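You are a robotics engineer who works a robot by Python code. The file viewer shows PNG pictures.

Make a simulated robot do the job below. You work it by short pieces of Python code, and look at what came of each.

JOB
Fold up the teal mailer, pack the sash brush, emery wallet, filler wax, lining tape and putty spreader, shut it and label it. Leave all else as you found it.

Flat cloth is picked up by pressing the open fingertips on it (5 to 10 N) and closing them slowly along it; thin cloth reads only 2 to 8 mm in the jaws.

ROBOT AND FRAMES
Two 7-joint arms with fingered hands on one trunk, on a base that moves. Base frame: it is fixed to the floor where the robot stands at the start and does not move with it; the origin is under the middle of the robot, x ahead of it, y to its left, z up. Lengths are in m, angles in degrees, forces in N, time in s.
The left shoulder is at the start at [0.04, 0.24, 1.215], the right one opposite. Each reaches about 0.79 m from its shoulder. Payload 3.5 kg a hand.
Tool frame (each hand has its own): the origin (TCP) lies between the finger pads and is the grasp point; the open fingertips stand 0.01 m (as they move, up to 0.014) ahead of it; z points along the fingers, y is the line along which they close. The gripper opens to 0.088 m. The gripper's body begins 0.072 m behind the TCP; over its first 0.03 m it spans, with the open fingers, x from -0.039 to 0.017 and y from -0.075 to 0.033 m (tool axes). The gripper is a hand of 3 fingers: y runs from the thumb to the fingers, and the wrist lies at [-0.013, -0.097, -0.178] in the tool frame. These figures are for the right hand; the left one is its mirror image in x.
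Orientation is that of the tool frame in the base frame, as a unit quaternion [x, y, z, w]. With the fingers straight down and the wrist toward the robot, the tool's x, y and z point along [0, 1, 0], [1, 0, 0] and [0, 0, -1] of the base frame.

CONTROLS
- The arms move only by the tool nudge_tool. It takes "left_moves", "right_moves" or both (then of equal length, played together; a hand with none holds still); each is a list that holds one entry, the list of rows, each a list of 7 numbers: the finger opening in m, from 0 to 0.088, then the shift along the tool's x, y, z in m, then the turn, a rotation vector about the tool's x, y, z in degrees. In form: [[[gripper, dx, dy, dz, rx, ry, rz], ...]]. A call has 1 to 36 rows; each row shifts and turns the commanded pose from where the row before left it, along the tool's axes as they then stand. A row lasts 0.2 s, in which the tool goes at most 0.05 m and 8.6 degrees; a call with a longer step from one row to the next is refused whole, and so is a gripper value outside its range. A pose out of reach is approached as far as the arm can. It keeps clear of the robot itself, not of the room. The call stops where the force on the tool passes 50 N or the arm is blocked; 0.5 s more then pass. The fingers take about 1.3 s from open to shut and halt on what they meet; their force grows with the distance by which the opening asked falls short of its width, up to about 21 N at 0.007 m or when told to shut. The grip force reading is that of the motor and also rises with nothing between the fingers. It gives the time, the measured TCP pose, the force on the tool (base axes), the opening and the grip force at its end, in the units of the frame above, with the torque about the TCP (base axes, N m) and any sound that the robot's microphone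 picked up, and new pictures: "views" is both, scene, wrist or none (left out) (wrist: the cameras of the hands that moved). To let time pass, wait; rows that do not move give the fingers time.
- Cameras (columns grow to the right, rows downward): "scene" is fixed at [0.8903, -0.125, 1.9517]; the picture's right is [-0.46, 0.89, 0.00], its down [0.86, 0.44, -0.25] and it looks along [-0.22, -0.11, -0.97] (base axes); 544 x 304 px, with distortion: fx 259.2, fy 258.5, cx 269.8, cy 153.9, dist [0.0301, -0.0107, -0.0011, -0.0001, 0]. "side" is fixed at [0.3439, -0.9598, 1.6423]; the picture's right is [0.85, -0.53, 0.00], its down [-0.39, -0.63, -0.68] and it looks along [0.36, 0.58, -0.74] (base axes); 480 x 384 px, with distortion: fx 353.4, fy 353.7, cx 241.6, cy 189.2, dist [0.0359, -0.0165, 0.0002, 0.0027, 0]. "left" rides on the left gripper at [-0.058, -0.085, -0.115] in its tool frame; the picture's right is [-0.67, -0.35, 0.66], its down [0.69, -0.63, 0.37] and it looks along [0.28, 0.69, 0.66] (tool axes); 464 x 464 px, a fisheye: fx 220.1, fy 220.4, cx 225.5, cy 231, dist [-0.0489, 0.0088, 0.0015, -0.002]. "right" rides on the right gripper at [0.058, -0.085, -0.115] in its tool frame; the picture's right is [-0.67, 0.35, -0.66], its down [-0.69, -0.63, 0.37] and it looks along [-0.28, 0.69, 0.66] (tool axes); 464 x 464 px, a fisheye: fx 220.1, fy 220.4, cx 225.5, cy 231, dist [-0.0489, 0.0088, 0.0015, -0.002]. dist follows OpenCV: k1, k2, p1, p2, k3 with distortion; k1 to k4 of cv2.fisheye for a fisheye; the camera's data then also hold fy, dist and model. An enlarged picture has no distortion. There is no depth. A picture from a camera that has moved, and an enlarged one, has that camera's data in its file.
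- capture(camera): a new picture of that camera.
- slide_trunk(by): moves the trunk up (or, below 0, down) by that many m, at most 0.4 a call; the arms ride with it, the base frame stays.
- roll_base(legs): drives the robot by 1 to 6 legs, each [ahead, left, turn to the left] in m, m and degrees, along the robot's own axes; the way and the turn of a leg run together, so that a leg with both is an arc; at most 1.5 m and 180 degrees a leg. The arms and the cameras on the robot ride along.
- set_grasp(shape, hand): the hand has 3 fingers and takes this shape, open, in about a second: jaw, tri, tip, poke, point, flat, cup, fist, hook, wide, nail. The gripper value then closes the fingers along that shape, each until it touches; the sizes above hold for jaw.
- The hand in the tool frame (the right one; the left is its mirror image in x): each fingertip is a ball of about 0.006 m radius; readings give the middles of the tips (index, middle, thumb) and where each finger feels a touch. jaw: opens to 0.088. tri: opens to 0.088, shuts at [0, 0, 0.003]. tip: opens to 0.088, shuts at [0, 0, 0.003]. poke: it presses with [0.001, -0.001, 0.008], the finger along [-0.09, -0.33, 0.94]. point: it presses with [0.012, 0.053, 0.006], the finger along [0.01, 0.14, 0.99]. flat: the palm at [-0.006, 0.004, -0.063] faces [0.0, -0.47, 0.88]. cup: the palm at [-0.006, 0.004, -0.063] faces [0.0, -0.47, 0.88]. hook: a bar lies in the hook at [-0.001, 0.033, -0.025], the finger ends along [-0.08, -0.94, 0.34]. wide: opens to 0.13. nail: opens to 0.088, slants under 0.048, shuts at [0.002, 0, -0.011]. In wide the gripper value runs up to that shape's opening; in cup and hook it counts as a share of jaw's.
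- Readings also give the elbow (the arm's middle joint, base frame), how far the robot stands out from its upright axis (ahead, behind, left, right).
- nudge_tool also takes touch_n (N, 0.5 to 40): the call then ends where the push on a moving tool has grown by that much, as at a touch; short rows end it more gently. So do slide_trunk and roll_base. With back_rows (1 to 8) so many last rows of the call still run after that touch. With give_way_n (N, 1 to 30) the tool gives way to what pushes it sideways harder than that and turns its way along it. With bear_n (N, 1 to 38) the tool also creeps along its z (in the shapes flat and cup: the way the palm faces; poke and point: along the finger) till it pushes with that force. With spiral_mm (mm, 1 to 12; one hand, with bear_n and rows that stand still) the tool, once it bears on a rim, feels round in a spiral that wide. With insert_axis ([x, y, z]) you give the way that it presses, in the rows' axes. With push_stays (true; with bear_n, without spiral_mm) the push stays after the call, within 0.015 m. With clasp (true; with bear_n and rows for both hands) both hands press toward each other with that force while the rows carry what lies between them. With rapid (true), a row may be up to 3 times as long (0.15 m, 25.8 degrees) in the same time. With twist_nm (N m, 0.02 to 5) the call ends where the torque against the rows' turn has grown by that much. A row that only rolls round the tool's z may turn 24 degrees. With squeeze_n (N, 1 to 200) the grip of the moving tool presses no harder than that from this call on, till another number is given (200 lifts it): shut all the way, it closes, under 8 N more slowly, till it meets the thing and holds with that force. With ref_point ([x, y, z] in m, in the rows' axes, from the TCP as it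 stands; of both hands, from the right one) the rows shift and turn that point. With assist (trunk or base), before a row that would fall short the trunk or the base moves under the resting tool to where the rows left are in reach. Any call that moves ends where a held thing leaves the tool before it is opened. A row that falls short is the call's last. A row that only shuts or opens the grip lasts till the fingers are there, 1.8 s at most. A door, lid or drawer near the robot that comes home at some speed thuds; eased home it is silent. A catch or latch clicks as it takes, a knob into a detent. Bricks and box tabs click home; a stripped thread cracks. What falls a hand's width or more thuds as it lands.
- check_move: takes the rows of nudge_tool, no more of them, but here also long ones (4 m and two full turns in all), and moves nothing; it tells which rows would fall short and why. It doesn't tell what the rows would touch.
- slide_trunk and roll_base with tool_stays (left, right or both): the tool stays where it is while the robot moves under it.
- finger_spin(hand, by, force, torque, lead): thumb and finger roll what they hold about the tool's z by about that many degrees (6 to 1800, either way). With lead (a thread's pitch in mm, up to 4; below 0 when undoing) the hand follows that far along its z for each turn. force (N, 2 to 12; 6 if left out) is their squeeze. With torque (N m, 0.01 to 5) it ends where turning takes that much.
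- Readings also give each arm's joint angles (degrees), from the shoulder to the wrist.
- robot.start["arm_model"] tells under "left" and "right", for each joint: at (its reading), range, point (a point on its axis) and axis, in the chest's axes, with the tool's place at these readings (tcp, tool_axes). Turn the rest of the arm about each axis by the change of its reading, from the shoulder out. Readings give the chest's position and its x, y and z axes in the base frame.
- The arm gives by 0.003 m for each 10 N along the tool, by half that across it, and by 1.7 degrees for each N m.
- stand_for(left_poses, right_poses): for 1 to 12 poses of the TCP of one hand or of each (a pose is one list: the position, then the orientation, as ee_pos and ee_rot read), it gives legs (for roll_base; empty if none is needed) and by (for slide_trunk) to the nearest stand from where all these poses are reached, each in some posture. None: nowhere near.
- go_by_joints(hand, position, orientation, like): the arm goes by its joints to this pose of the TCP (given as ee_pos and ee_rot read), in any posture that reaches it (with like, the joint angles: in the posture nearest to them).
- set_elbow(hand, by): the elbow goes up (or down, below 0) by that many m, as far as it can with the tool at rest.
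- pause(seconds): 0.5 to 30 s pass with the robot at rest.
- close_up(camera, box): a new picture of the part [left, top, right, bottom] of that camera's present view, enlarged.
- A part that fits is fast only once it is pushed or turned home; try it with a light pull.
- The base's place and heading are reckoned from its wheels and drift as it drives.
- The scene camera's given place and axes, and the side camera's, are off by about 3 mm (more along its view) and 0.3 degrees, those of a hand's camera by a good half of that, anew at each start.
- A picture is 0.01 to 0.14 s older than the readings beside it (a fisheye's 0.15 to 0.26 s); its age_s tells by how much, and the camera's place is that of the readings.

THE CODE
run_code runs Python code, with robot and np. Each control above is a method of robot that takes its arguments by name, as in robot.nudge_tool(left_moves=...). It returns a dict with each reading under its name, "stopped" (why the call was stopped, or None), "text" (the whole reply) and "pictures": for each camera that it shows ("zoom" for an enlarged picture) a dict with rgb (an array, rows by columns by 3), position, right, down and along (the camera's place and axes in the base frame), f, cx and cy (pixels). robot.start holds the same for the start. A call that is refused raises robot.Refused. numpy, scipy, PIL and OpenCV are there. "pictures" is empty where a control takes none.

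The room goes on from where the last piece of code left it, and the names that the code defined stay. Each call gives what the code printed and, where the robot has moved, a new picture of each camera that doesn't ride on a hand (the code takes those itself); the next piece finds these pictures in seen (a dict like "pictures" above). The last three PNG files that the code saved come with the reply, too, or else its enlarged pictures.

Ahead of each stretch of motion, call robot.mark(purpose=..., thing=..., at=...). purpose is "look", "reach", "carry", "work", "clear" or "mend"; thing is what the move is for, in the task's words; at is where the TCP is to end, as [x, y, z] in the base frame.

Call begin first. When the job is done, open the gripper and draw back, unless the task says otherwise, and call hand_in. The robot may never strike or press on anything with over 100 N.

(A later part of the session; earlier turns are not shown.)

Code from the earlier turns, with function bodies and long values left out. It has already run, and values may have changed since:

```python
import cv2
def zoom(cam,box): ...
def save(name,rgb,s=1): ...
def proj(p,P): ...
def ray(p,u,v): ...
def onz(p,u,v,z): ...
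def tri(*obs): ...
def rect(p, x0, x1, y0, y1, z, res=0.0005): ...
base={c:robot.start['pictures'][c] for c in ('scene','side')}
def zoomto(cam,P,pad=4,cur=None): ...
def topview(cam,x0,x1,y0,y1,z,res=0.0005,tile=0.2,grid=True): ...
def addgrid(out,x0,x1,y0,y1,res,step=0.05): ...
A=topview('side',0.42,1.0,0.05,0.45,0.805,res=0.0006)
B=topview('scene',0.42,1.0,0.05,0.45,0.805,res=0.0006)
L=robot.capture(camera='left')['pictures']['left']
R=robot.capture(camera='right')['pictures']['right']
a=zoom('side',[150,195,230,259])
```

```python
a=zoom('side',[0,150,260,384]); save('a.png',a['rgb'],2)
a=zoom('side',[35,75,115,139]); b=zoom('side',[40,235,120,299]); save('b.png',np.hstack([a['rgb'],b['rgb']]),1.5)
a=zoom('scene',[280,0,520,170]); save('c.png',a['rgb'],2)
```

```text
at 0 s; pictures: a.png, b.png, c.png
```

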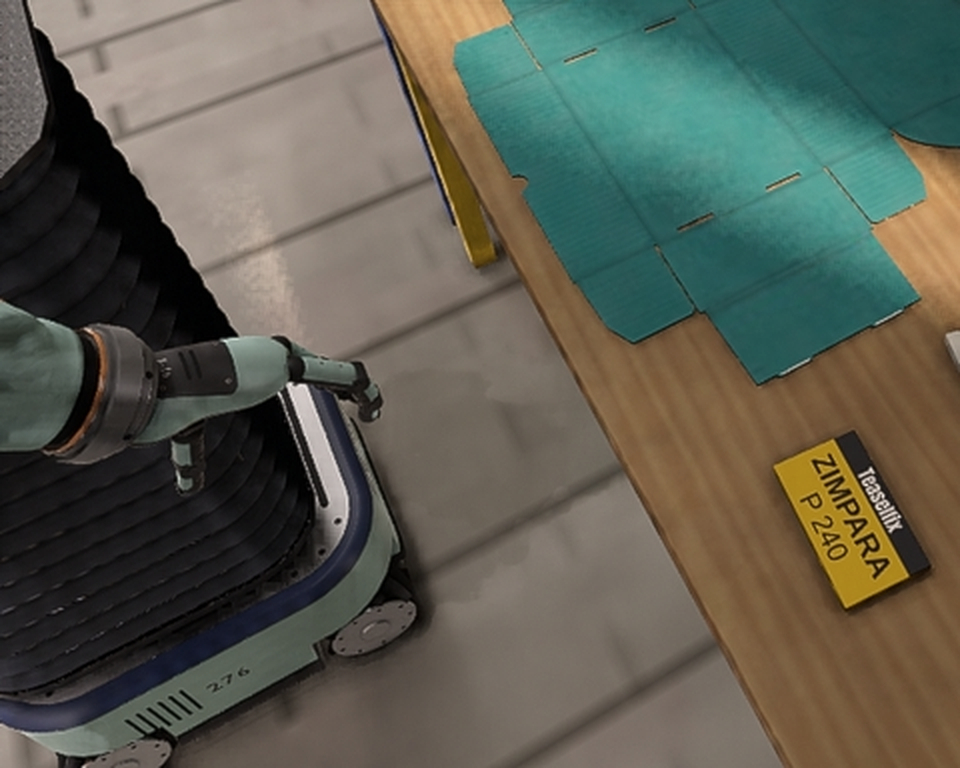

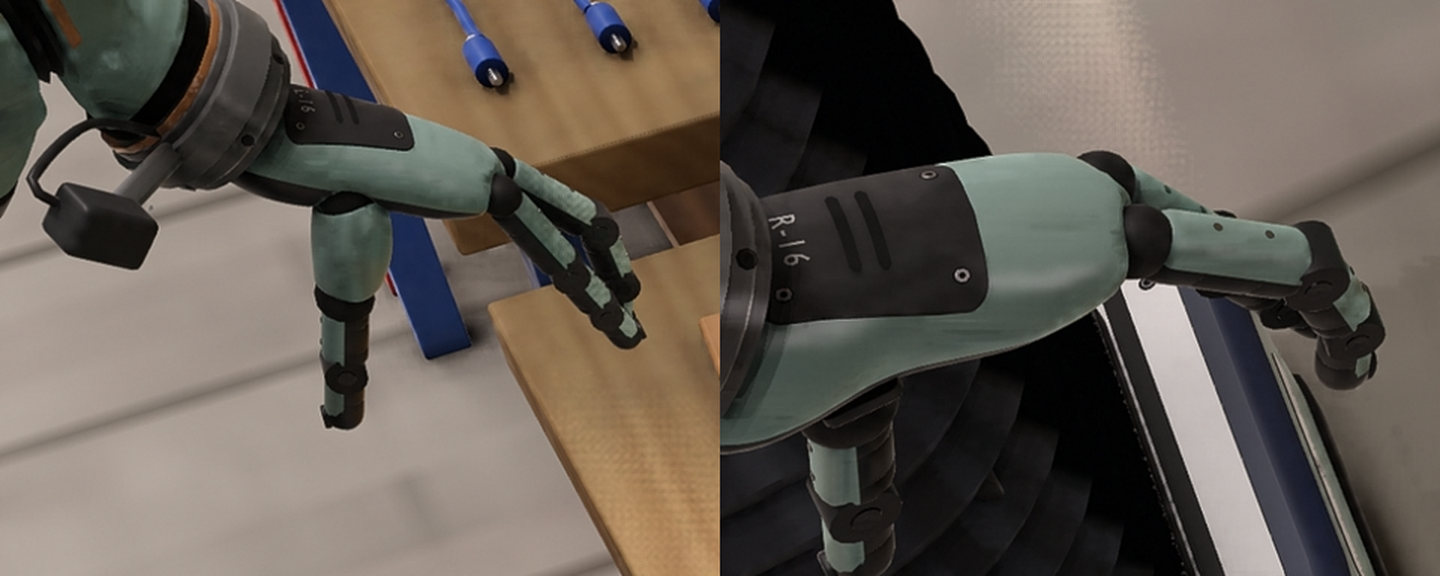

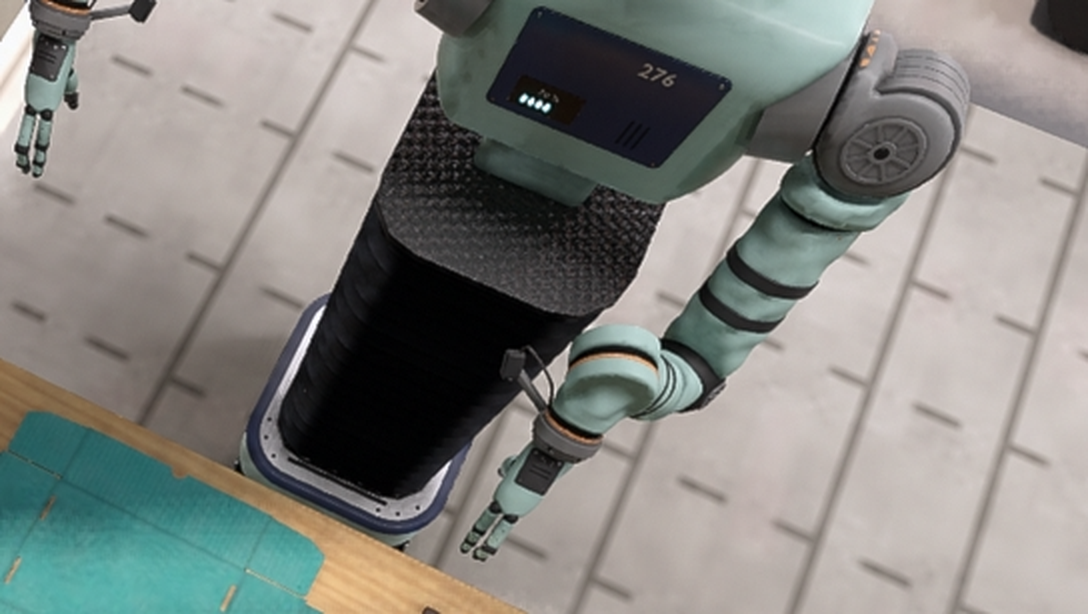

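```python
a=zoom('left',[240,290,300,350]); b=zoom('left',[175,185,245,255]); save('a.png',np.hstack([a['rgb'],b['rgb']]),1.5)
a=zoom('side',[62,108,82,124]); b=zoom('side',[95,102,115,118]); save('b.png',np.hstack([a['rgb'],b['rgb']]),1.5)
print(robot.start['text'][:1500])
print([m for m in dir(robot) if not m.startswith('_')])
```

```text
time: 0.0
left_ee_pos: [0.4263, 0.1093, 0.9542]
left_ee_rot: [0.707, 0.707, 0.0, -0.001]
left_wrist_force: [-0.4, 0.6, 0.2]
left_wrist_torque: [-0.02, -0.02, -0.02]
left_finger_gap: 0.0879
left_grasp_force: 0.1
left_shape: jaw
left_fingertips: [[-0.0053, 0.0493, 0.0018], [0.0086, 0.0501, 0.0031], [-0.0002, -0.0503, 0.0004]]
left_joint angles: [23.4, 6.3, -21.3, 125.1, 46.6, -136.0, 78.0]
left_elbow: [0.1645, 0.2523, 0.9386]
right_ee_pos: [0.2553, -0.5175, 1.011]
right_ee_rot: [0.707, 0.707, 0.001, 0.0]
right_wrist_force: [-0.6, 0.4, 0.3]
right_wrist_torque: [0.0, 0.0, -0.03]
right_finger_gap: 0.0876
right_grasp_force: 0.1
right_shape: jaw
right_fingertips: [[0.0057, 0.0502, 0.0015], [-0.0088, 0.0501, 0.0019], [-0.0005, -0.0501, 0.0009]]
right_joint angles: [-22.5, 43.8, 53.9, 125.7, 104.7, -108.3, 26.5]
right_elbow: [-0.0733, -0.4599, 1.0344]
trunk travel left (down, up): [-0.292, 0.163]
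robot x, y, heading: [0.0022, 0.0001, 0.1]
stands out: [0.49, 0.23, 0.318, 0.587]
chest position: [-0.0071, -0.0024, 1.2164]
chest axes: [[0.9974, 0.0001, -0.0727], [0.0, 1.0, 0.0014], [0.0727, -0.0014, 0.9974]]
['Refused', 'start']
at 0 s; pictures: a.png, b.png
```

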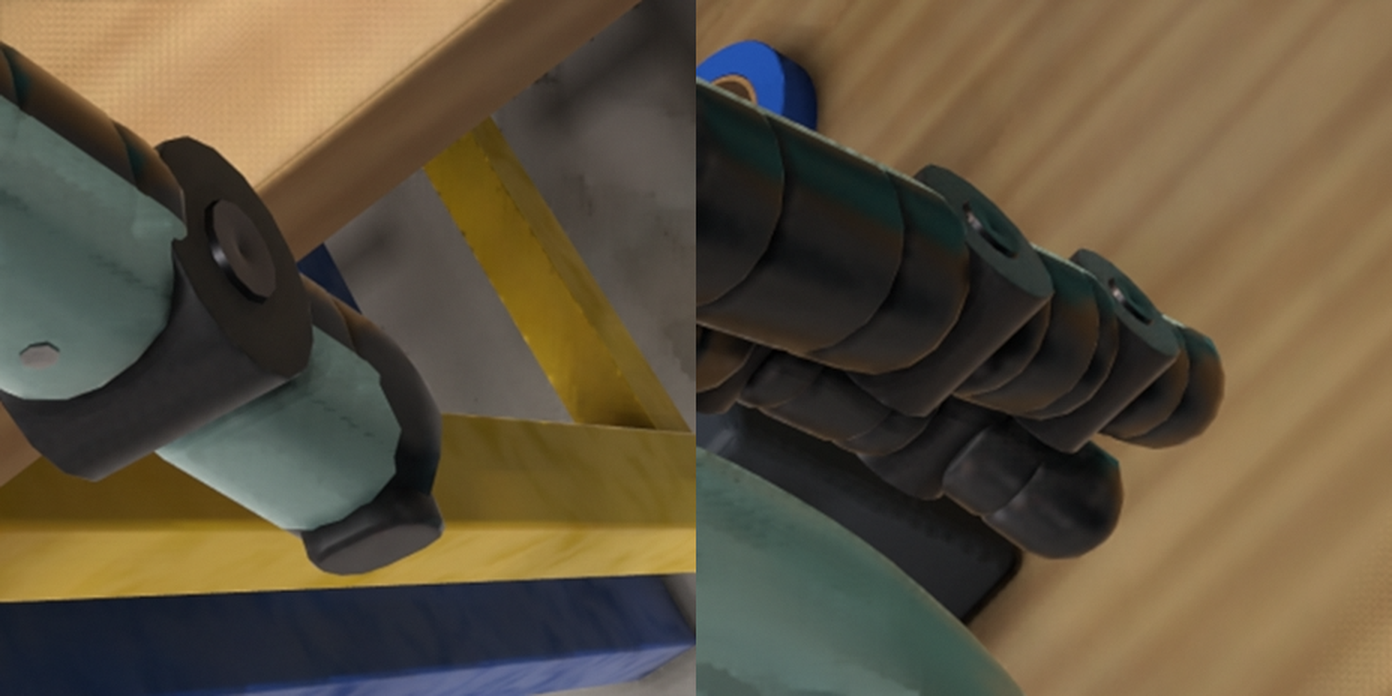

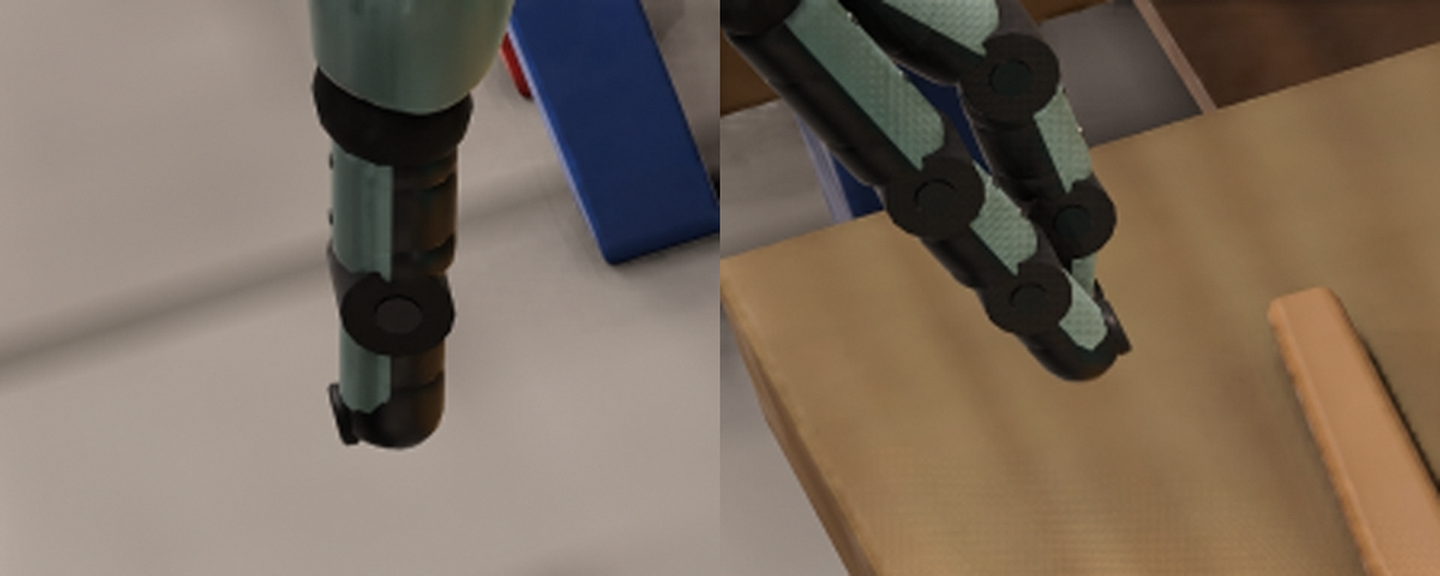

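```python
from scipy.spatial.transform import Rotation as Rot, Slerp
from scipy.optimize import least_squares
np.set_printoptions(precision=4,suppress=True,linewidth=160)
ST={'r':robot.start}
R0=np.array([[0,1,0],[1,0,0],[0,0,-1]],float).T
def Rx(a): return Rot.from_euler('x',a,degrees=True).as_matrix()
def Ry(a): return Rot.from_euler('y',a,degrees=True).as_matrix()
def Rz(a): return Rot.from_euler('z',a,degrees=True).as_matrix()
def ori(yaw=0,tilt=0,roll=0):
    # yaw: direction (about base z) of the finger side (tool +y); tilt>0: tool z leans toward the finger side (thumb low), tilt<0: fingers low, backs down
    return Rz(yaw)@Ry(-tilt)@Rx(roll)@R0
def pose(h,r=None):
    r=r or ST['r']; return np.array(r[h+'_ee_pos']),Rot.from_quat(r[h+'_ee_rot']).as_matrix()
AM=robot.start['arm_model']
def fk(h,q):
    m=AM[h]; R=np.eye(3); t=np.zeros(3); pts=[]
    for i in range(7):
        a=np.array(m['axis'][i]); p=np.array(m['point'][i]); pts.append(R@p+t)
        Ri=Rot.from_rotvec(a*np.radians(q[i]-m['at'][i])).as_matrix()
        t=R@(p-Ri@p)+t; R=R@Ri
    return R@np.array(m['tcp'])+t, R@np.array(m['tool_axes']).T, np.array(pts)
def chest(r=None):
    r=r or ST['r']; return np.array(r['chest position']),np.array(r['chest axes']).T
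def ik(h,p,R,q0,ch=None,w=0.0003):
    c,C=ch or chest(); pc=C.T@(np.array(p)-c); Rc=C.T@R
    lo,hi=np.array(AM[h]['range']).T; q0=np.clip(np.array(q0,float),lo+2.1,hi-2.1)
    def f(q):
        P,Q,_=fk(h,q); return np.r_[(P-pc),0.1*Rot.from_matrix(Q@Rc.T).as_rotvec(),w*np.radians(q-q0)]
    s=least_squares(f,q0,bounds=(lo+2,hi-2),x_scale=50)
    e=f(s.x); pts=fk(h,s.x)[2]@C.T+c
    return s.x,np.linalg.norm(e[:3]),np.degrees(np.linalg.norm(e[3:6])*10),pts
for h in ('left','right'):
    P,Q,pts=fk(h,robot.start[h+'_joint angles']); c,C=chest(); print(C@P+c,pose(h)[0]); print((pts-P)@Q)
def q7(p,R): return list(map(float,p))+list(map(float,Rot.from_matrix(R).as_quat()))
for x in (0.6,0.7,0.8,0.9):
    print(x,robot.stand_for(left_poses=[q7([x,0.0,0.81],ori(90,-50))],right_poses=[q7([0.58,-0.28,0.81],ori())]))
```

```text
[0.4254 0.1094 0.9561] [0.4263 0.1093 0.9542]
[[ 0.0633 -0.3936 -0.2588]
 [ 0.1302 -0.3855 -0.2598]
 [ 0.1379 -0.3563 -0.1747]
 [ 0.1424 -0.2638  0.0168]
 [ 0.097  -0.1956 -0.0331]
 [ 0.0127 -0.0969 -0.1778]
 [ 0.0127 -0.0638 -0.1339]]
[ 0.2557 -0.5169  1.014 ] [ 0.2553 -0.5175  1.011 ]
[[ 0.3431 -0.2236 -0.2013]
 [ 0.2761 -0.2312 -0.2033]
 [ 0.2155 -0.2663 -0.1463]
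 [ 0.0548 -0.3281 -0.0212]
 [ 0.0149 -0.2523 -0.0643]
 [-0.0127 -0.0969 -0.1778]
 [-0.0128 -0.0638 -0.1339]]
0.6 {'stopped': None, 'text': 'legs: [[0.075, -0.075, 0.0]]\nby: -0.1', 'legs': [[0.075, -0.075, 0.0]], 'by': -0.1, 'pictures': {}}
0.7 {'stopped': None, 'text': 'legs: [[0.15, 0.0, 0.0]]\nby: -0.2', 'legs': [[0.15, 0.0, 0.0]], 'by': -0.2, 'pictures': {}}
0.8 {'stopped': None, 'text': 'legs: [[0.15, -0.075, 0.0], [0.0, 0.0, -15.0]]\nby: -0.2', 'legs': [[0.15, -0.075, 0.0], [0.0, 0.0, -15.0]], 'by': -0.2, 'pictures': {}}
0.9 {'stopped': None, 'text': 'legs: [[0.225, 0.0, 0.0], [0.0, 0.0, -30.0]]\nby: -0.2', 'legs': [[0.225, 0.0, 0.0], [0.0, 0.0, -30.0]], 'by': -0.2, 'pictures': {}}
at 0 s; pictures: scene, side
```

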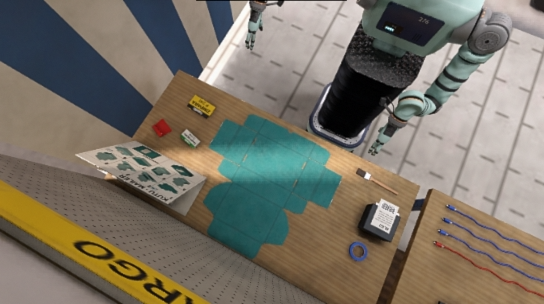

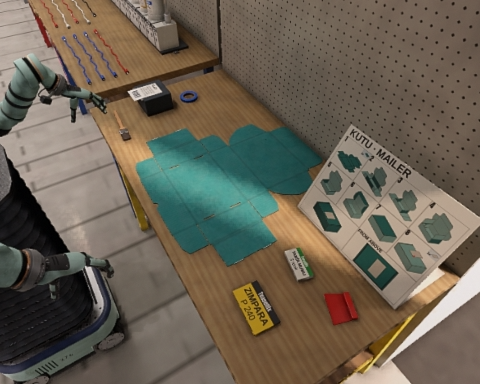

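```python
def planeview(cam,o,u,v,ur,vr,res=0.0003,step=0.02,p=None):
    us=np.arange(ur[0],ur[1],res); vs=np.arange(vr[0],vr[1],res)
    U,V=np.meshgrid(us,vs); P=np.array(o)+U[...,None]*np.array(u)+V[...,None]*np.array(v)
    if p is None: p=zoomto(cam,[P[0,0],P[0,-1],P[-1,0],P[-1,-1]])
    uv=proj(p,P).astype(np.float32); out=cv2.remap(np.ascontiguousarray(p['rgb']),uv[...,0],uv[...,1],cv2.INTER_CUBIC)
    for a in np.arange(np.ceil(ur[0]/step)*step,ur[1],step):
        j=int(round((a-ur[0])/res)); cv2.putText(out,'%.2f'%a,(j-16,12),0,0.4,(255,255,0),1)
        for b in np.arange(np.ceil(vr[0]/step)*step,vr[1],step):
            i=int(round((b-vr[0])/res)); cv2.drawMarker(out,(j,i),(255,255,0),cv2.MARKER_CROSS,5,1); cv2.putText(out,'%.2f'%b,(2,i+4),0,0.4,(255,255,0),1)
    return out
p,R=pose('left')
save('a.png',planeview('side',p-0.005*R[:,0],R[:,1],R[:,2],(-0.17,0.08),(-0.22,0.03)))
# column front
for uv in [(380,228),(585,318)]:
    pass
c=zoom('scene',[280,0,520,170]); s=zoom('side',[0,150,260,384])
for z in (0.9,0.95,1.0): print(z,onz(c,410/2,255/2,z),onz(c,545/2,315/2,z),onz(s,50/2,100/2,z))
```

```text
0.9 [ 0.1282 -0.0872  0.9   ] [0.1288 0.0924 0.9   ] [0.1567 0.0016 0.9   ]
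0.95 [ 0.1644 -0.089   0.95  ] [0.165  0.0821 0.95  ] [ 0.1693 -0.0632  0.95  ]
1.0 [ 0.2006 -0.0908  1.    ] [0.2012 0.0717 1.    ] [ 0.1819 -0.128   1.    ]
at 0 s; pictures: a.png
```

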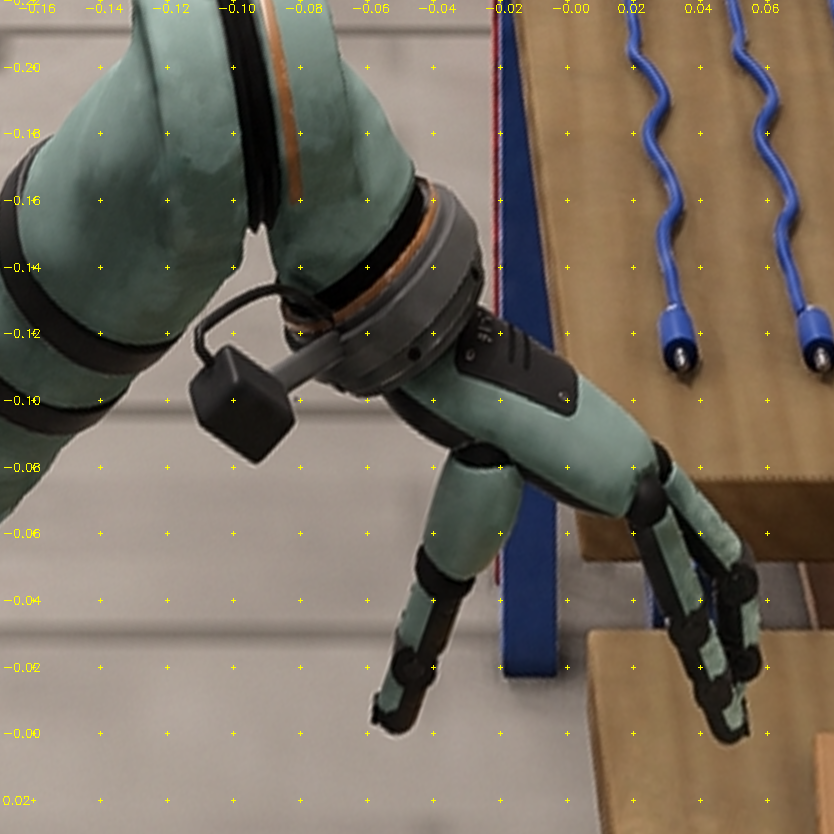

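```python
print('wall',onz(base['scene'],243,20,0.05),onz(base['scene'],205,78,0.05))
def at(tipw,R,tip): return np.array(tipw)-R@np.array(tip)
FT=[0,0.05,0.002]
PL={'front0':(at([0.45,-0.16,0.77],ori(-45,40),FT),ori(-45,40)),
 'front1':(at([0.53,-0.16,0.86],ori(-45,25),FT),ori(-45,25)),
 'wing0':(np.array([0.73,-0.06,0.87]),Rz(25)@ori(90,-70)),
 'wing1':(np.array([0.52,-0.06,0.95]),Ry(-90)@Rz(25)@ori(90,-70)),
 'flap0':(at([0.425,0.04,0.78],ori(-50,35),FT),ori(-50,35)),
 'pinchB':(np.array([0.49,-0.097,0.83]),ori(-90,0)),
 'ear':(np.array([0.62,-0.03,0.84]),ori(-60,0))}
PR={'hold0':(np.array([0.68,-0.29,0.81]),ori(45,0)),'see':(np.array([0.455,-0.29,0.81]),Ry(-20)@ori(45,0))}
c0,C0=chest(robot.start)
for dx,dz in [(0.08,0),(0.08,-0.08),(0.12,0),(0.12,-0.08)]:
    ch=(c0+[dx,-0.2255,dz],C0); print(dx,dz)
    for h,PP in (('left',PL),('right',PR)):
        for k,(p,R) in PP.items():
            q,e,ea,pts=ik(h,p,R,[30,25,0,90,60,-100,50],ch)
            print('  ',h,k,q.round(0),round(e,4),round(ea,1),'elbow',pts[3].round(2),'wrist',pts[5].round(2))
print(robot.stand_for(left_poses=[q7(*v) for v in PL.values()],right_poses=[q7(*v) for v in PR.values()])['text'])
```

```text
wall [-0.506  -1.1071  0.05  ] [ 0.1272 -1.1138  0.05  ]
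0.08 0
   left front0 [-14. -20.  17.  93.  93. -76. -84.] 0.0 0.0 elbow [ 0.05 -0.08  0.93] wrist [0.3  0.01 0.81]
   left front1 [  4.  26. -23. 112.  55. -47. -10.] 0.0 0.0 elbow [0.14 0.13 0.94] wrist [ 0.39 -0.    0.96]
   left wing0 [ 54.  12.  14.  40.  62. -94. 136.] 0.0 0.0 elbow [0.38 0.04 1.05] wrist [0.66 0.06 1.02]
   left wing1 [  1. -21.  29. 100. 111. -74.  31.] 0.0 0.0 elbow [ 0.12 -0.08  0.93] wrist [0.37 0.06 0.88]
   left flap0 [  -4.   -2.   42.   88.  112. -111.  -63.] 0.0 0.0 elbow [0.09 0.02 0.91] wrist [0.29 0.22 0.84]
   left pinchB [  21.   17.  -12.   96.   93. -113.  -26.] 0.0 0.0 elbow [0.24 0.09 0.95] wrist [ 0.5  -0.    1.01]
   left ear [ 34.  19.  -3.  74.  78. -94. -23.] 0.0 0.0 elbow [0.3  0.09 0.98] wrist [0.58 0.06 1.02]
   right hold0 [ 48.   8. -17.  51.  56. -66. -11.] 0.0 0.0 elbow [ 0.35 -0.46  1.02] wrist [ 0.62 -0.37  0.99]
   right see [  7.  27. -43. 117.  17. -58.  23.] 0.0 0.0 elbow [ 0.15 -0.58  0.94] wrist [ 0.34 -0.37  0.96]
0.08 -0.08
   left front0 [-21.  -8.   0. 112.  87. -64. -65.] 0.0 0.0 elbow [ 0.02 -0.03  0.85] wrist [0.3  0.01 0.81]
   left front1 [  7.  24. -17. 124.  58. -65.   3.] 0.0 0.0 elbow [0.16 0.13 0.86] wrist [ 0.39 -0.    0.96]
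   left wing0 [  55.   11.   17.   54.   68. -113.  152.] 0.0 0.0 elbow [0.38 0.03 0.97] wrist [0.66 0.06 1.02]
   left wing1 [ -1. -18.  21. 115. 100. -66.  46.] 0.0 0.0 elbow [ 0.11 -0.07  0.84] wrist [0.37 0.06 0.88]
   left flap0 [  -7.    0.   39.  106.  116. -112.  -46.] 0.0 0.0 elbow [0.07 0.03 0.84] wrist [0.29 0.22 0.84]
   left pinchB [  27.   23.  -13.  105.  105. -121.   -9.] 0.0 0.0 elbow [0.27 0.11 0.89] wrist [ 0.5  -0.    1.01]
   left ear [  38.   22.   -2.   84.   86. -108.   -9.] 0.0 0.0 elbow [0.32 0.1  0.92] wrist [0.58 0.06 1.02]
   right hold0 [ 49.  10. -16.  65.  60. -82.   2.] 0.0 0.0 elbow [ 0.36 -0.47  0.94] wrist [ 0.62 -0.37  0.99]
   right see [ 11.  27. -39. 130.  29. -77.  28.] 0.0 0.0 elbow [ 0.18 -0.58  0.86] wrist [ 0.34 -0.37  0.96]
0.12 0
   left front0 [ -8.  36. -45.  98.   7.  14.   3.] 0.0 0.0 elbow [0.11 0.17 0.96] wrist [0.3  0.01 0.81]
   left front1 [ -1.  30. -27. 119.  49. -43.  -4.] 0.0 0.0 elbow [0.15 0.15 0.95] wrist [ 0.39 -0.    0.96]
   left wing0 [  44.    7.   18.   61.   63. -107.  145.] 0.0 0.0 elbow [0.38 0.03 1.  ] wrist [0.66 0.06 1.02]
   left wing1 [ -8. -21.  25. 106. 115. -74.  31.] 0.0 0.0 elbow [ 0.12 -0.08  0.93] wrist [0.37 0.06 0.88]
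   left flap0 [  -9.   -4.   44.   92.  115. -115.  -62.] 0.0 0.0 elbow [0.1  0.01 0.92] wrist [0.29 0.22 0.84]
   left pinchB [  15.   20.  -15.  105.   93. -111.  -23.] 0.0 0.0 elbow [0.24 0.11 0.94] wrist [ 0.5  -0.    1.01]
   left ear [ 27.  21.  -5.  86.  80. -96. -18.] 0.0 0.0 elbow [0.3  0.1  0.97] wrist [0.58 0.06 1.02]
   right hold0 [ 39.  10. -21.  68.  55. -71.  -2.] 0.0 0.0 elbow [ 0.36 -0.48  0.99] wrist [ 0.62 -0.37  0.99]
   right see [  2.  29. -46. 123.  11. -59.  27.] 0.0 0.0 elbow [ 0.16 -0.59  0.94] wrist [ 0.34 -0.37  0.96]
0.12 -0.08
   left front0 [-28. -11.   0. 116.  89. -68. -69.] 0.0 0.0 elbow [ 0.02 -0.05  0.87] wrist [0.3  0.01 0.81]
   left front1 [  1.  27. -19. 131.  55. -64.   6.] 0.0 0.0 elbow [0.16 0.14 0.86] wrist [ 0.39 -0.    0.96]
   left wing0 [  46.   12.   11.   71.   77. -120.  163.] 0.0 0.0 elbow [0.39 0.05 0.94] wrist [0.66 0.06 1.02]
   left wing1 [ -9. -19.  19. 121. 103. -68.  46.] 0.0 0.0 elbow [ 0.12 -0.08  0.85] wrist [0.37 0.06 0.88]
   left flap0 [ -13.   -2.   40.  110.  121. -116.  -46.] 0.0 0.0 elbow [0.08 0.02 0.84] wrist [0.29 0.22 0.84]
   left pinchB [  22.   27.  -15.  114.  105. -118.   -6.] 0.0 0.0 elbow [0.28 0.13 0.89] wrist [ 0.5  -0.    1.01]
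   left ear [  31.   25.   -4.   95.   89. -109.   -3.] 0.0 0.0 elbow [0.32 0.12 0.9 ] wrist [0.58 0.06 1.02]
   right hold0 [ 42.  12. -18.  79.  61. -87.  10.] 0.0 0.0 elbow [ 0.37 -0.49  0.92] wrist [ 0.62 -0.37  0.99]
   right see [  6.  29. -43. 136.  24. -79.  31.] 0.0 0.0 elbow [ 0.19 -0.59  0.86] wrist [ 0.34 -0.37  0.96]
legs: [[0.15, 0.0, 0.0]]
by: -0.1
at 0 s; pictures: scene, side
```

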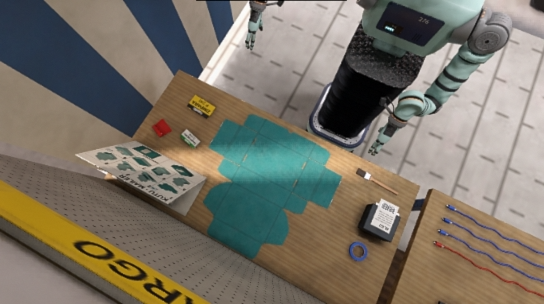

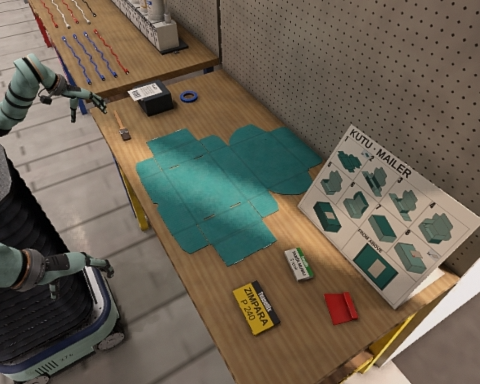

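```python
CMD={h:pose(h) for h in ('left','right')}; GR={'left':0.088,'right':0.088}
def show(r,hands=('left','right'),full=False):
    print('t',r.get('time'),'stopped:',r.get('stopped'))
    for h in hands:
        p,R=pose(h,r); e=p-CMD[h][0]; ea=np.degrees(Rot.from_matrix(R@CMD[h][1].T).magnitude())
        print(' ',h,p,'err',e,round(ea,1),'F',r[h+'_wrist_force'],'T',r[h+'_wrist_torque'],'gap',r[h+'_finger_gap'],'gf',r[h+'_grasp_force'],'q',np.round(r[h+'_joint angles']).astype(int))
    known=set(robot.start.keys())
    for k,v in r.items():
        if k not in known: print('  +',k,':',v)
    if full: print(r['text'])
def upd(r,sync=()):
    ST['r']=r
    for h in sync: CMD[h]=pose(h,r)
    return r
def tips(h,r=None):
    r=r or ST['r']; p,R=pose(h,r); return p+np.array(r[h+'_fingertips'])@R.T
def dense(h,wps,v=0.04,w=7.5,start=None,g0=None):
    # wps: (p,R,grip[,rows]) ; None keeps the value
    p,R=start or CMD[h]; g=GR[h] if g0 is None else g0; out=[]
    for wp in wps:
        p1=p if wp[0] is None else np.array(wp[0],float); R1=R if wp[1] is None else wp[1]; g1=g if len(wp)<3 or wp[2] is None else wp[2]
        rv=Rot.from_matrix(R.T@R1).as_rotvec()
        n=max(1,int(np.ceil(np.linalg.norm(p1-p)/v-1e-6)),int(np.ceil(np.degrees(np.linalg.norm(rv))/w-1e-6)))
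        if len(wp)>3: n=max(n,wp[3])
        for i in range(1,n+1):
            s=i/n; out.append((p+(p1-p)*s,R@Rot.from_rotvec(rv*s).as_matrix(),g+(g1-g)*s))
        p,R,g=p1,R1,g1
    return out
def torows(h,D):
    p,R=CMD[h]; rows=[]
    for p1,R1,g in D:
        rows.append([float(round(g,5))]+list(map(float,R.T@(p1-p)))+list(map(float,np.degrees(Rot.from_matrix(R.T@R1).as_rotvec()))))
        p,R=p1,R1
    return rows
def pack(left,right):
    DD={h:list(D) for h,D in (('left',left),('right',right)) if D}
    n=max(len(D) for D in DD.values())
    for D in DD.values(): D+= [D[-1]]*(n-len(D))
    return DD,n
def check(left=None,right=None):
    DD,n=pack(left,right); k=int(np.ceil(n/36))
    if k>1: DD={h:D[(n-1)%k::k] for h,D in DD.items()}
    r=robot.check_move(**{h+'_moves':[torows(h,D)] for h,D in DD.items()}); print('check(%d rows):'%n,r['text']); return r
def play(left=None,right=None,quiet=False,**kw):
    DD,n=pack(left,right)
    for i in range(0,n,36):
        part={h:D[i:i+36] for h,D in DD.items()}
        r=robot.nudge_tool(**{h+'_moves':[torows(h,D)] for h,D in part.items()},**kw); upd(r)
        for h,D in part.items():
            CMD[h]=D[-1][:2]; GR[h]=D[-1][2]
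        if r['stopped']: break
    if not quiet: show(r,tuple(DD))
    if r['stopped'] or 'bear_n' in kw or 'give_way_n' in kw: upd(r,tuple(DD))
    return r
def mark(purpose,thing,at_): robot.mark(purpose=purpose,thing=thing,at=[float(round(x,3)) for x in at_])
mark('reach','teal mailer',[0.68,-0.29,0.81])
r=upd(robot.roll_base(legs=[[0.078,-0.2255,0]]),('left','right')); show(r,full=True)
```

```text
t 2.4 stopped: None
  left [ 0.5007 -0.1155  0.9533] err [0. 0. 0.] 0.0 F [0.0, 0.1, -0.7] T [-0.01, -0.02, -0.01] gap 0.0879 gf 0.1 q [  23    6  -21  125   47 -136   78]
  right [ 0.3358 -0.7413  1.0112] err [0. 0. 0.] 0.0 F [-0.6, -0.2, 0.0] T [0.01, 0.01, 0.01] gap 0.0876 gf 0.0 q [ -23   44   54  126  105 -108   27]
time: 2.4
left_ee_pos: [0.5007, -0.1155, 0.9533]
left_ee_rot: [0.705, 0.709, 0.0, -0.001]
left_wrist_force: [0.0, 0.1, -0.7]
left_wrist_torque: [-0.01, -0.02, -0.01]
left_finger_gap: 0.0879
left_grasp_force: 0.1
left_shape: jaw
left_fingertips: [[-0.0053, 0.0493, 0.0018], [0.0086, 0.0501, 0.0031], [-0.0002, -0.0503, 0.0004]]
left_joint angles: [23.4, 6.2, -21.3, 125.1, 46.7, -136.2, 78.0]
left_elbow: [0.2356, 0.0267, 0.9387]
right_ee_pos: [0.3358, -0.7413, 1.0112]
right_ee_rot: [0.704, 0.71, 0.0, -0.002]
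right_wrist_force: [-0.6, -0.2, 0.0]
right_wrist_torque: [0.01, 0.01, 0.01]
right_finger_gap: 0.0876
right_grasp_force: 0.0
right_shape: jaw
right_fingertips: [[0.0057, 0.0502, 0.0015], [-0.0088, 0.0501, 0.0019], [-0.0005, -0.0501, 0.0009]]
right_joint angles: [-22.6, 43.8, 53.8, 125.8, 104.8, -108.3, 26.6]
right_elbow: [0.0064, -0.6895, 1.0349]
trunk travel left (down, up): [-0.292, 0.163]
robot x, y, heading: [0.0748, -0.2279, 0.3]
stands out: [0.49, 0.257, 0.317, 0.587]
chest position: [0.0703, -0.2293, 1.2156]
chest axes: [[0.9973, 0.0064, -0.0729], [-0.0063, 1.0, 0.0018], [0.0729, -0.0013, 0.9973]]
at 2 s; pictures: scene, side
```

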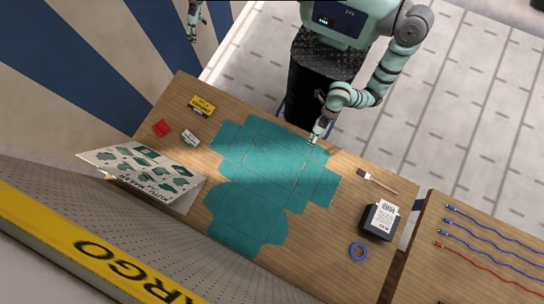

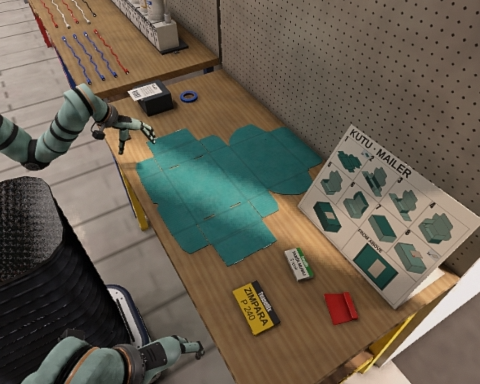

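```python
def cap(cam):
    p=robot.capture(camera=cam)['pictures'][cam]; base[cam]=p; return p
L0=cap('left')
save('a.png',L0['rgb'],2)
A=topview('left',0.44,0.9,-0.45,0.0,0.805,res=0.0005,tile=0.16); save('b.png',A)
```

```text
at 2 s; pictures: a.png, b.png
```

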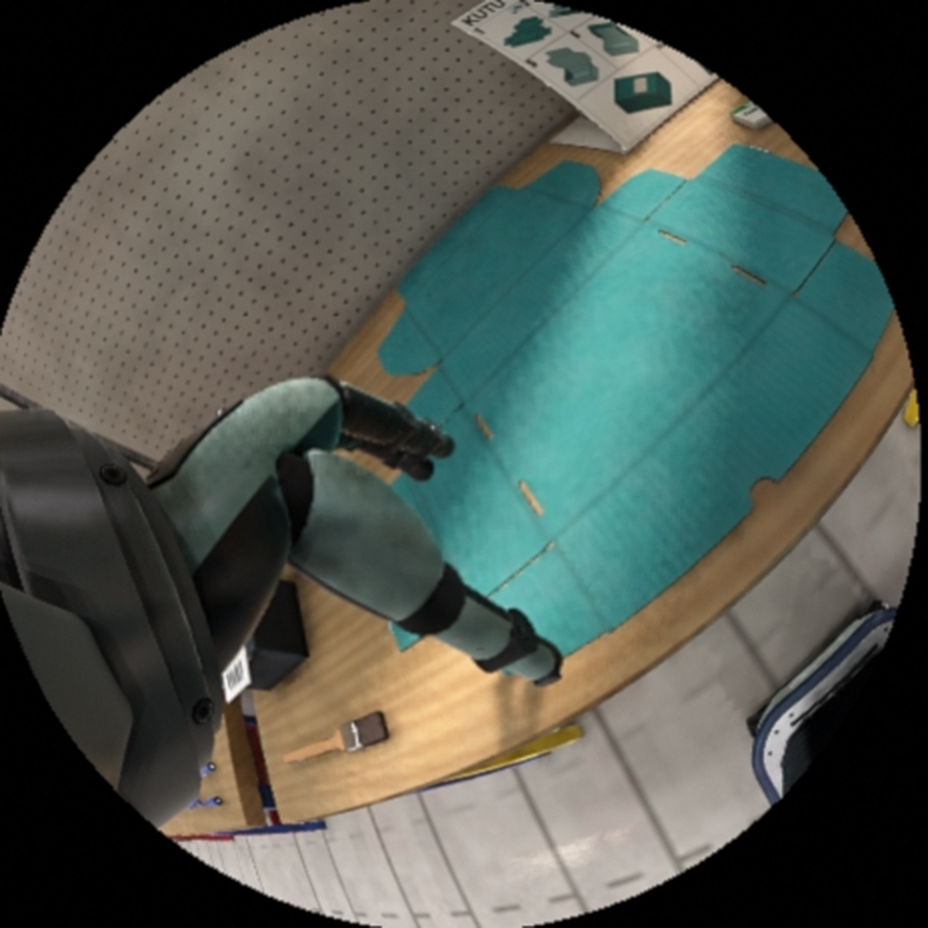

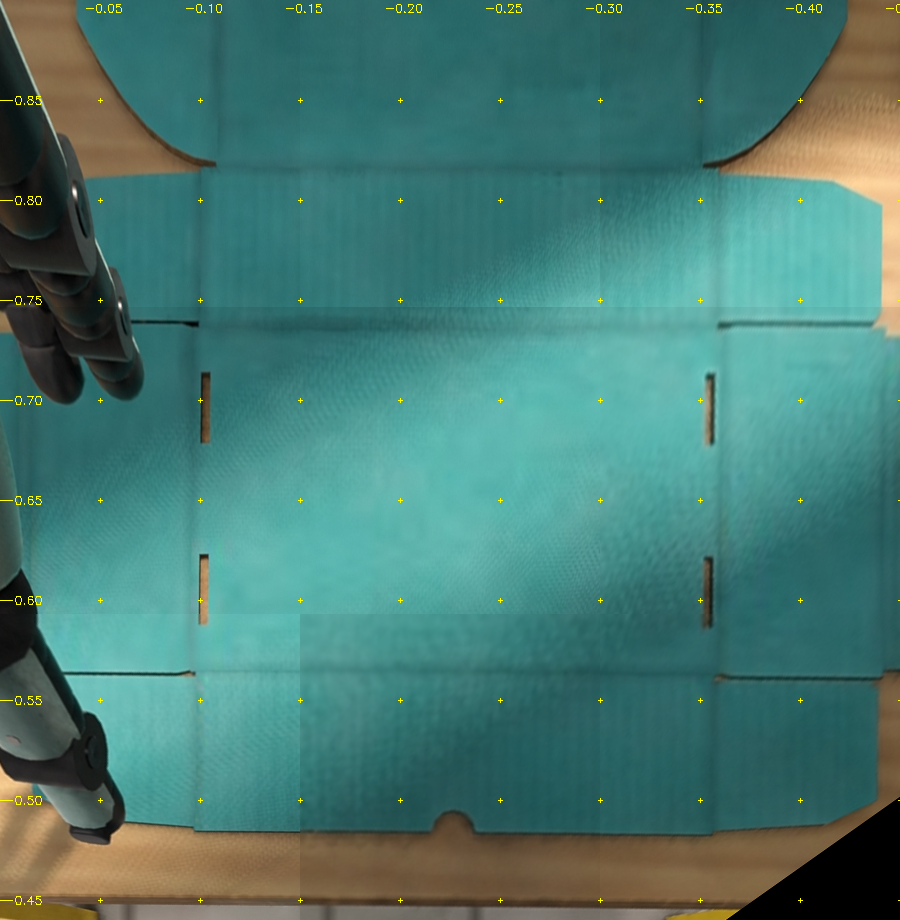

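```python
mark('reach','teal mailer',[0.38,-0.08,0.77])
r=upd(robot.set_grasp(shape='flat',hand='left'),('left',)); show(r,('left',)); print(r['left_fingertips'])
p,R=pose('left')
save('a.png',planeview('side',p-0.005*R[:,0],R[:,1],R[:,2],(-0.14,0.11),(-0.2,0.03)))
save('b.png',planeview('scene',p-0.05*R[:,2],-R[:,0],-R[:,1],(-0.1,0.1),(-0.11,0.14)))
```

```text
t 3.3 stopped: None
  left [ 0.5005 -0.1151  0.9533] err [0. 0. 0.] 0.0 F [-0.5, 0.1, -0.3] T [0.02, 0.01, -0.02] gap 0.0 gf 0.1 q [  23    6  -21  125   47 -136   78]
[[-0.0087, 0.077, -0.0162], [0.0091, 0.087, -0.0135], [-0.0404, 0.0433, -0.0372]]
at 3 s; pictures: scene, side, a.png, b.png
```

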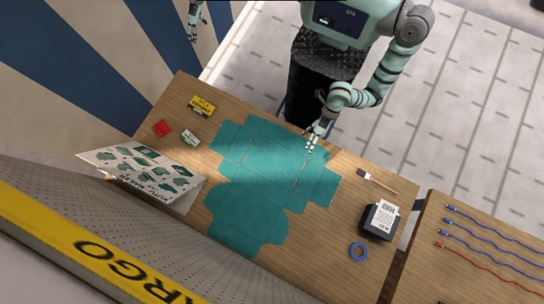

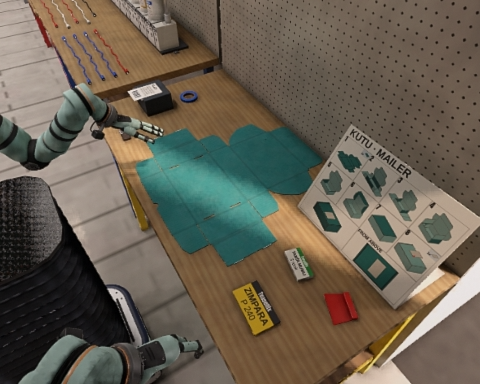

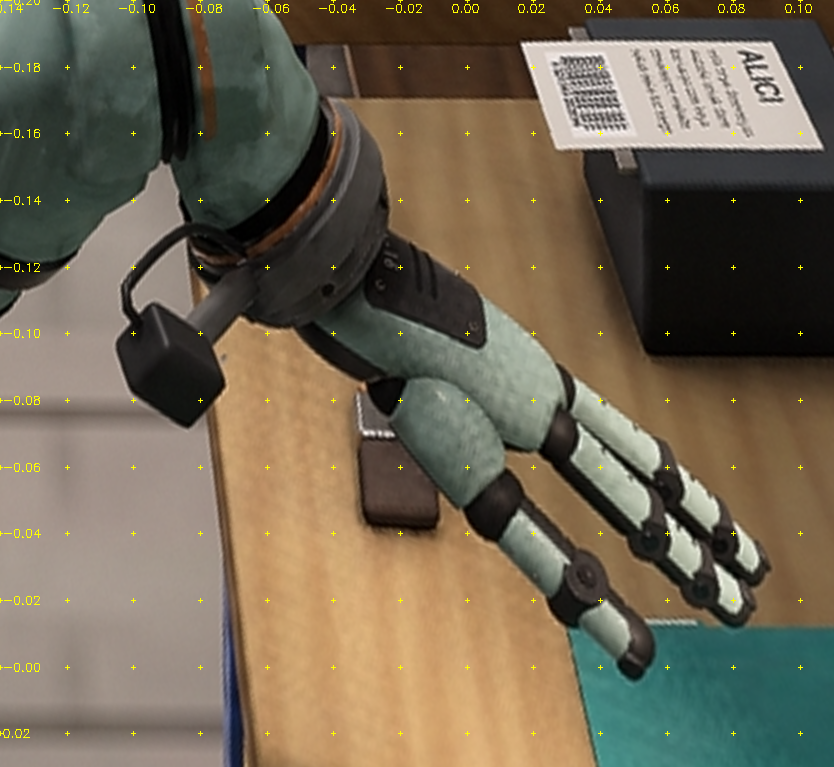

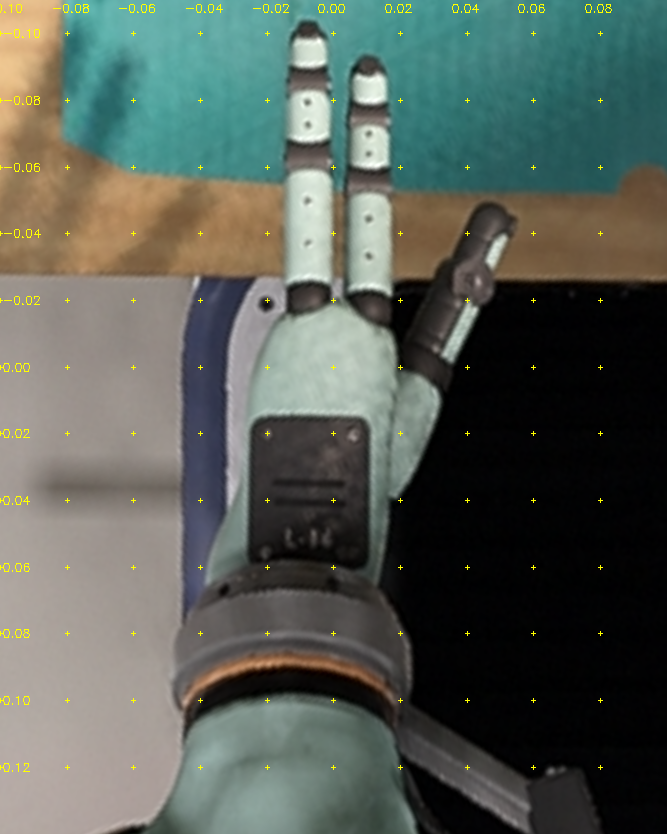

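```python
ZT=0.8035; XE=0.451
BX=dict(x=0.564,y=-0.228,yaw=0.0,front=0,back=0,lid=0,tuck=0,wL=0,wR=0,eFL=0,eFR=0,eBL=0,eBR=0,sL=0,sR=0,iL=0,iR=0,pitch=0)
W2=0.1315; DP=0.173; HH=0.080
def H(R=np.eye(3),t=(0,0,0)):
    M=np.eye(4); M[:3,:3]=R; M[:3,3]=t; return M
def panels(B=None,**kw):
    B=dict(B or BX,**kw); P={}
    F=H(t=(XE,0,ZT))@H(Ry(-B['pitch']))@H(t=(-XE,0,-ZT))@H(Rz(B['yaw']),(B['x'],B['y'],ZT+0.001))
    P['floor']=(F,[(0,-W2),(DP,-W2),(DP,W2),(0,W2)])
    Fr=F@H(Ry(B['front'])); P['front']=(Fr,[(-HH,-0.13),(0,-0.13),(0,0.13),(-HH,0.13)])
    Bk=F@H(Ry(-B['back']),(DP,0,0)); P['back']=(Bk,[(0,-0.13),(0.081,-0.13),(0.081,0.13),(0,0.13)])
    Ld=Bk@H(Ry(-B['lid']),(0.081,0,0)); P['lid']=(Ld,[(0,-0.1215),(0.169,-0.1215),(0.169,0.1215),(0,0.1215)])
    P['tuck']=(Ld@H(Ry(-B['tuck']),(0.169,0,0)),[(0,-0.117),(0.06,-0.117),(0.075,-0.1),(0.075,0.1),(0.06,0.117),(0,0.117)])
    for s,n in ((1,'L'),(-1,'R')):
        m=lambda pts:[(a,b*s) for a,b in pts]
        P['eF'+n]=(Fr@H(Rx(s*B['eF'+n]),(0,s*0.13,0)),m([(-0.002,0),(-0.002,0.081),(-0.061,0.081),(-0.073,0.056),(-0.078,0)]))
        P['eB'+n]=(Bk@H(Rx(s*B['eB'+n]),(0,s*0.13,0)),m([(0.002,0),(0.002,0.081),(0.062,0.081),(0.074,0.056),(0.079,0)]))
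        P['w'+n]=(Ld@H(Rx(s*B['w'+n]),(0,s*0.1215,0)),m([(0.002,0),(0.007,0.018),(0.02,0.034),(0.04,0.052),(0.073,0.072),(0.136,0.072),(0.163,0)]))
        So=F@H(Rx(s*B['s'+n]),(0,s*W2,0)); P['s'+n]=(So,m([(0,0),(0,0.083),(DP,0.083),(DP,0)]))
        Si=So@H(Rx(s*B['i'+n]/2),(0,s*0.083,0))@H(Rx(s*B['i'+n]/2),(0,s*0.006,0)); P['i'+n]=(Si,m([(0.004,0),(0.006,0.081),(DP-0.006,0.081),(DP-0.004,0)]))
    return P
def pdist(pts,M,poly):
    q=(pts-M[:3,3])@M[:3,:3]; c=np.array(poly,np.float32)*1000
    d=np.array([min(0,cv2.pointPolygonTest(c,(float(a*1000),float(b*1000)),True))/1000 for a,b,_ in q])
    return np.hypot(d,q[:,2])
def caps(h,shape,g=0.088):
    a=g/2+0.006
    C={'palm':[((-0.008,0.015,-0.07),(0,-0.04,-0.108),0.013),((0.01,0.015,-0.07),(0.024,-0.04,-0.108),0.013)],
       'flange':[((0.013,-0.056,-0.122),(0.013,-0.056,-0.122),0.038)],'wrist':[((0.013,-0.07,-0.142),(0.013,-0.097,-0.178),0.045)],'cam':[((-0.061,-0.091,-0.121),(-0.061,-0.091,-0.121),0.023)]}
    if shape=='flat':
        C['index']=[((-0.009,0.022,-0.064),(-0.009,0.077,-0.016),0.0065)]; C['middle']=[((0.009,0.026,-0.066),(0.009,0.087,-0.0135),0.0065)]
        C['thumb']=[((-0.012,-0.025,-0.08),(-0.024,-0.003,-0.064),0.012),((-0.028,0.002,-0.06),(-0.04,0.043,-0.037),0.007)]
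    else:
        k=a/0.05
        C['index']=[((-0.009,0.022,-0.06),(-0.007,0.027+0.01*k,-0.025),0.007),((-0.007,0.027+0.01*k,-0.025),(-0.005,a,0.002),0.006)]
        C['middle']=[((0.009,0.026,-0.066),(0.009,0.036+0.016*k,-0.03),0.007),((0.009,0.036+0.016*k,-0.03),(0.009,a,0.003),0.006)]
        C['thumb']=[((-0.005,-0.025,-0.072),(-0.003,-0.022-0.012*k,-0.05),0.013),((-0.003,-0.022-0.014*k,-0.04),(0,-a,0.001),0.0065)]
    s=np.array([1,1,1]) if h=='left' else np.array([-1,1,1]); out={}
    for n,l in C.items():
        P=[];Rr=[]
        for p,q,r_ in l:
            m=max(1,int(np.linalg.norm(np.subtract(q,p))/0.005)+1); P+=list(np.linspace(p,q,m)*s); Rr+=[r_]*m
        out[n]=(np.array(P),np.array(Rr))
    return out
OBS={'table':((XE,-0.862,ZT-0.035),(1.07,0.39,ZT)),'disp':((0.63,0.215,ZT),(0.75,0.335,0.885)),'peg':((1.068,-1,0.8),(1.2,1,2))}
def clear(h,shape,pose_,B=None,lim=0.012,**kw):
    p,R,g=pose_[0],pose_[1],(pose_[2] if len(pose_)>2 else 0.088); PP=panels(B,**kw); res=[]
    for n,(P,Rr) in caps(h,shape,g).items():
        Pw=P@R.T+p
        for k,(M,poly) in PP.items():
            d=(pdist(Pw,M,poly)-Rr-0.001).min()
            if d<lim: res.append('%s-%s %.0f'%(n,k,d*1000))
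        for k,(lo,hi) in OBS.items():
            d=(np.linalg.norm(np.maximum(0,np.maximum(np.array(lo)-Pw,Pw-np.array(hi))),axis=1)-Rr).min()
            if d<lim: res.append('%s-%s %.0f'%(n,k.upper(),d*1000))
    return res
def overlay(p,B=None,img=None,**kw):
    im=np.ascontiguousarray(p['rgb']).copy() if img is None else img
    for k,(M,poly) in panels(B,**kw).items():
        q=np.array(poly+[poly[0]]); q=np.vstack([np.linspace(q[i],q[i+1],8) for i in range(len(q)-1)])
        P=np.c_[q,np.full(len(q),0.0)]@M[:3,:3].T+M[:3,3]
        cv2.polylines(im,[np.round(proj(p,P)*8).astype(np.int32)],False,(255,60,60),1,cv2.LINE_AA,3)
    return im
MT={'left':np.array([0.0091,0.087,-0.0135]),'right':np.array([-0.0091,0.087,-0.0135])}
def fl(h,tipw,R,n=None): 
    t=(np.array(tipw)-R@MT[h],R,0.088); return t if n is None else t+(n,)
RF=ori(-50,25)
DL=dense('left',[fl('left',[0.47,-0.145,0.90],ori(-35,15)),fl('left',[0.432,-0.145,0.84],RF),fl('left',[0.432,-0.145,0.775],RF,3)],v=0.03)
RH=ori(45,0)
DR=dense('right',[([0.55,-0.45,0.93],ori(35,0)),([0.655,-0.315,0.865],RH),([0.674,-0.29,0.825],RH,None,3)])
print(len(DL),len(DR))
for d in DL[-6:]: print(clear('left','flat',d))
print(clear('left','flat',DL[-1],x=0.489))
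check(DL,DR);
```

```text
12 18
[]
[]
[]
[]
[]
[]
['middle-front 10']
check(18 rows): every row is in reach
left fingertips at the last pose, as now bent (base frame): [[0.412, -0.149, 0.775], [0.432, -0.145, 0.778], [0.362, -0.139, 0.78]]
right fingertips at the last pose, as now bent (base frame): [[0.706, -0.253, 0.825], [0.717, -0.262, 0.824], [0.639, -0.326, 0.826]]
at 3 s; pictures: scene, side
```

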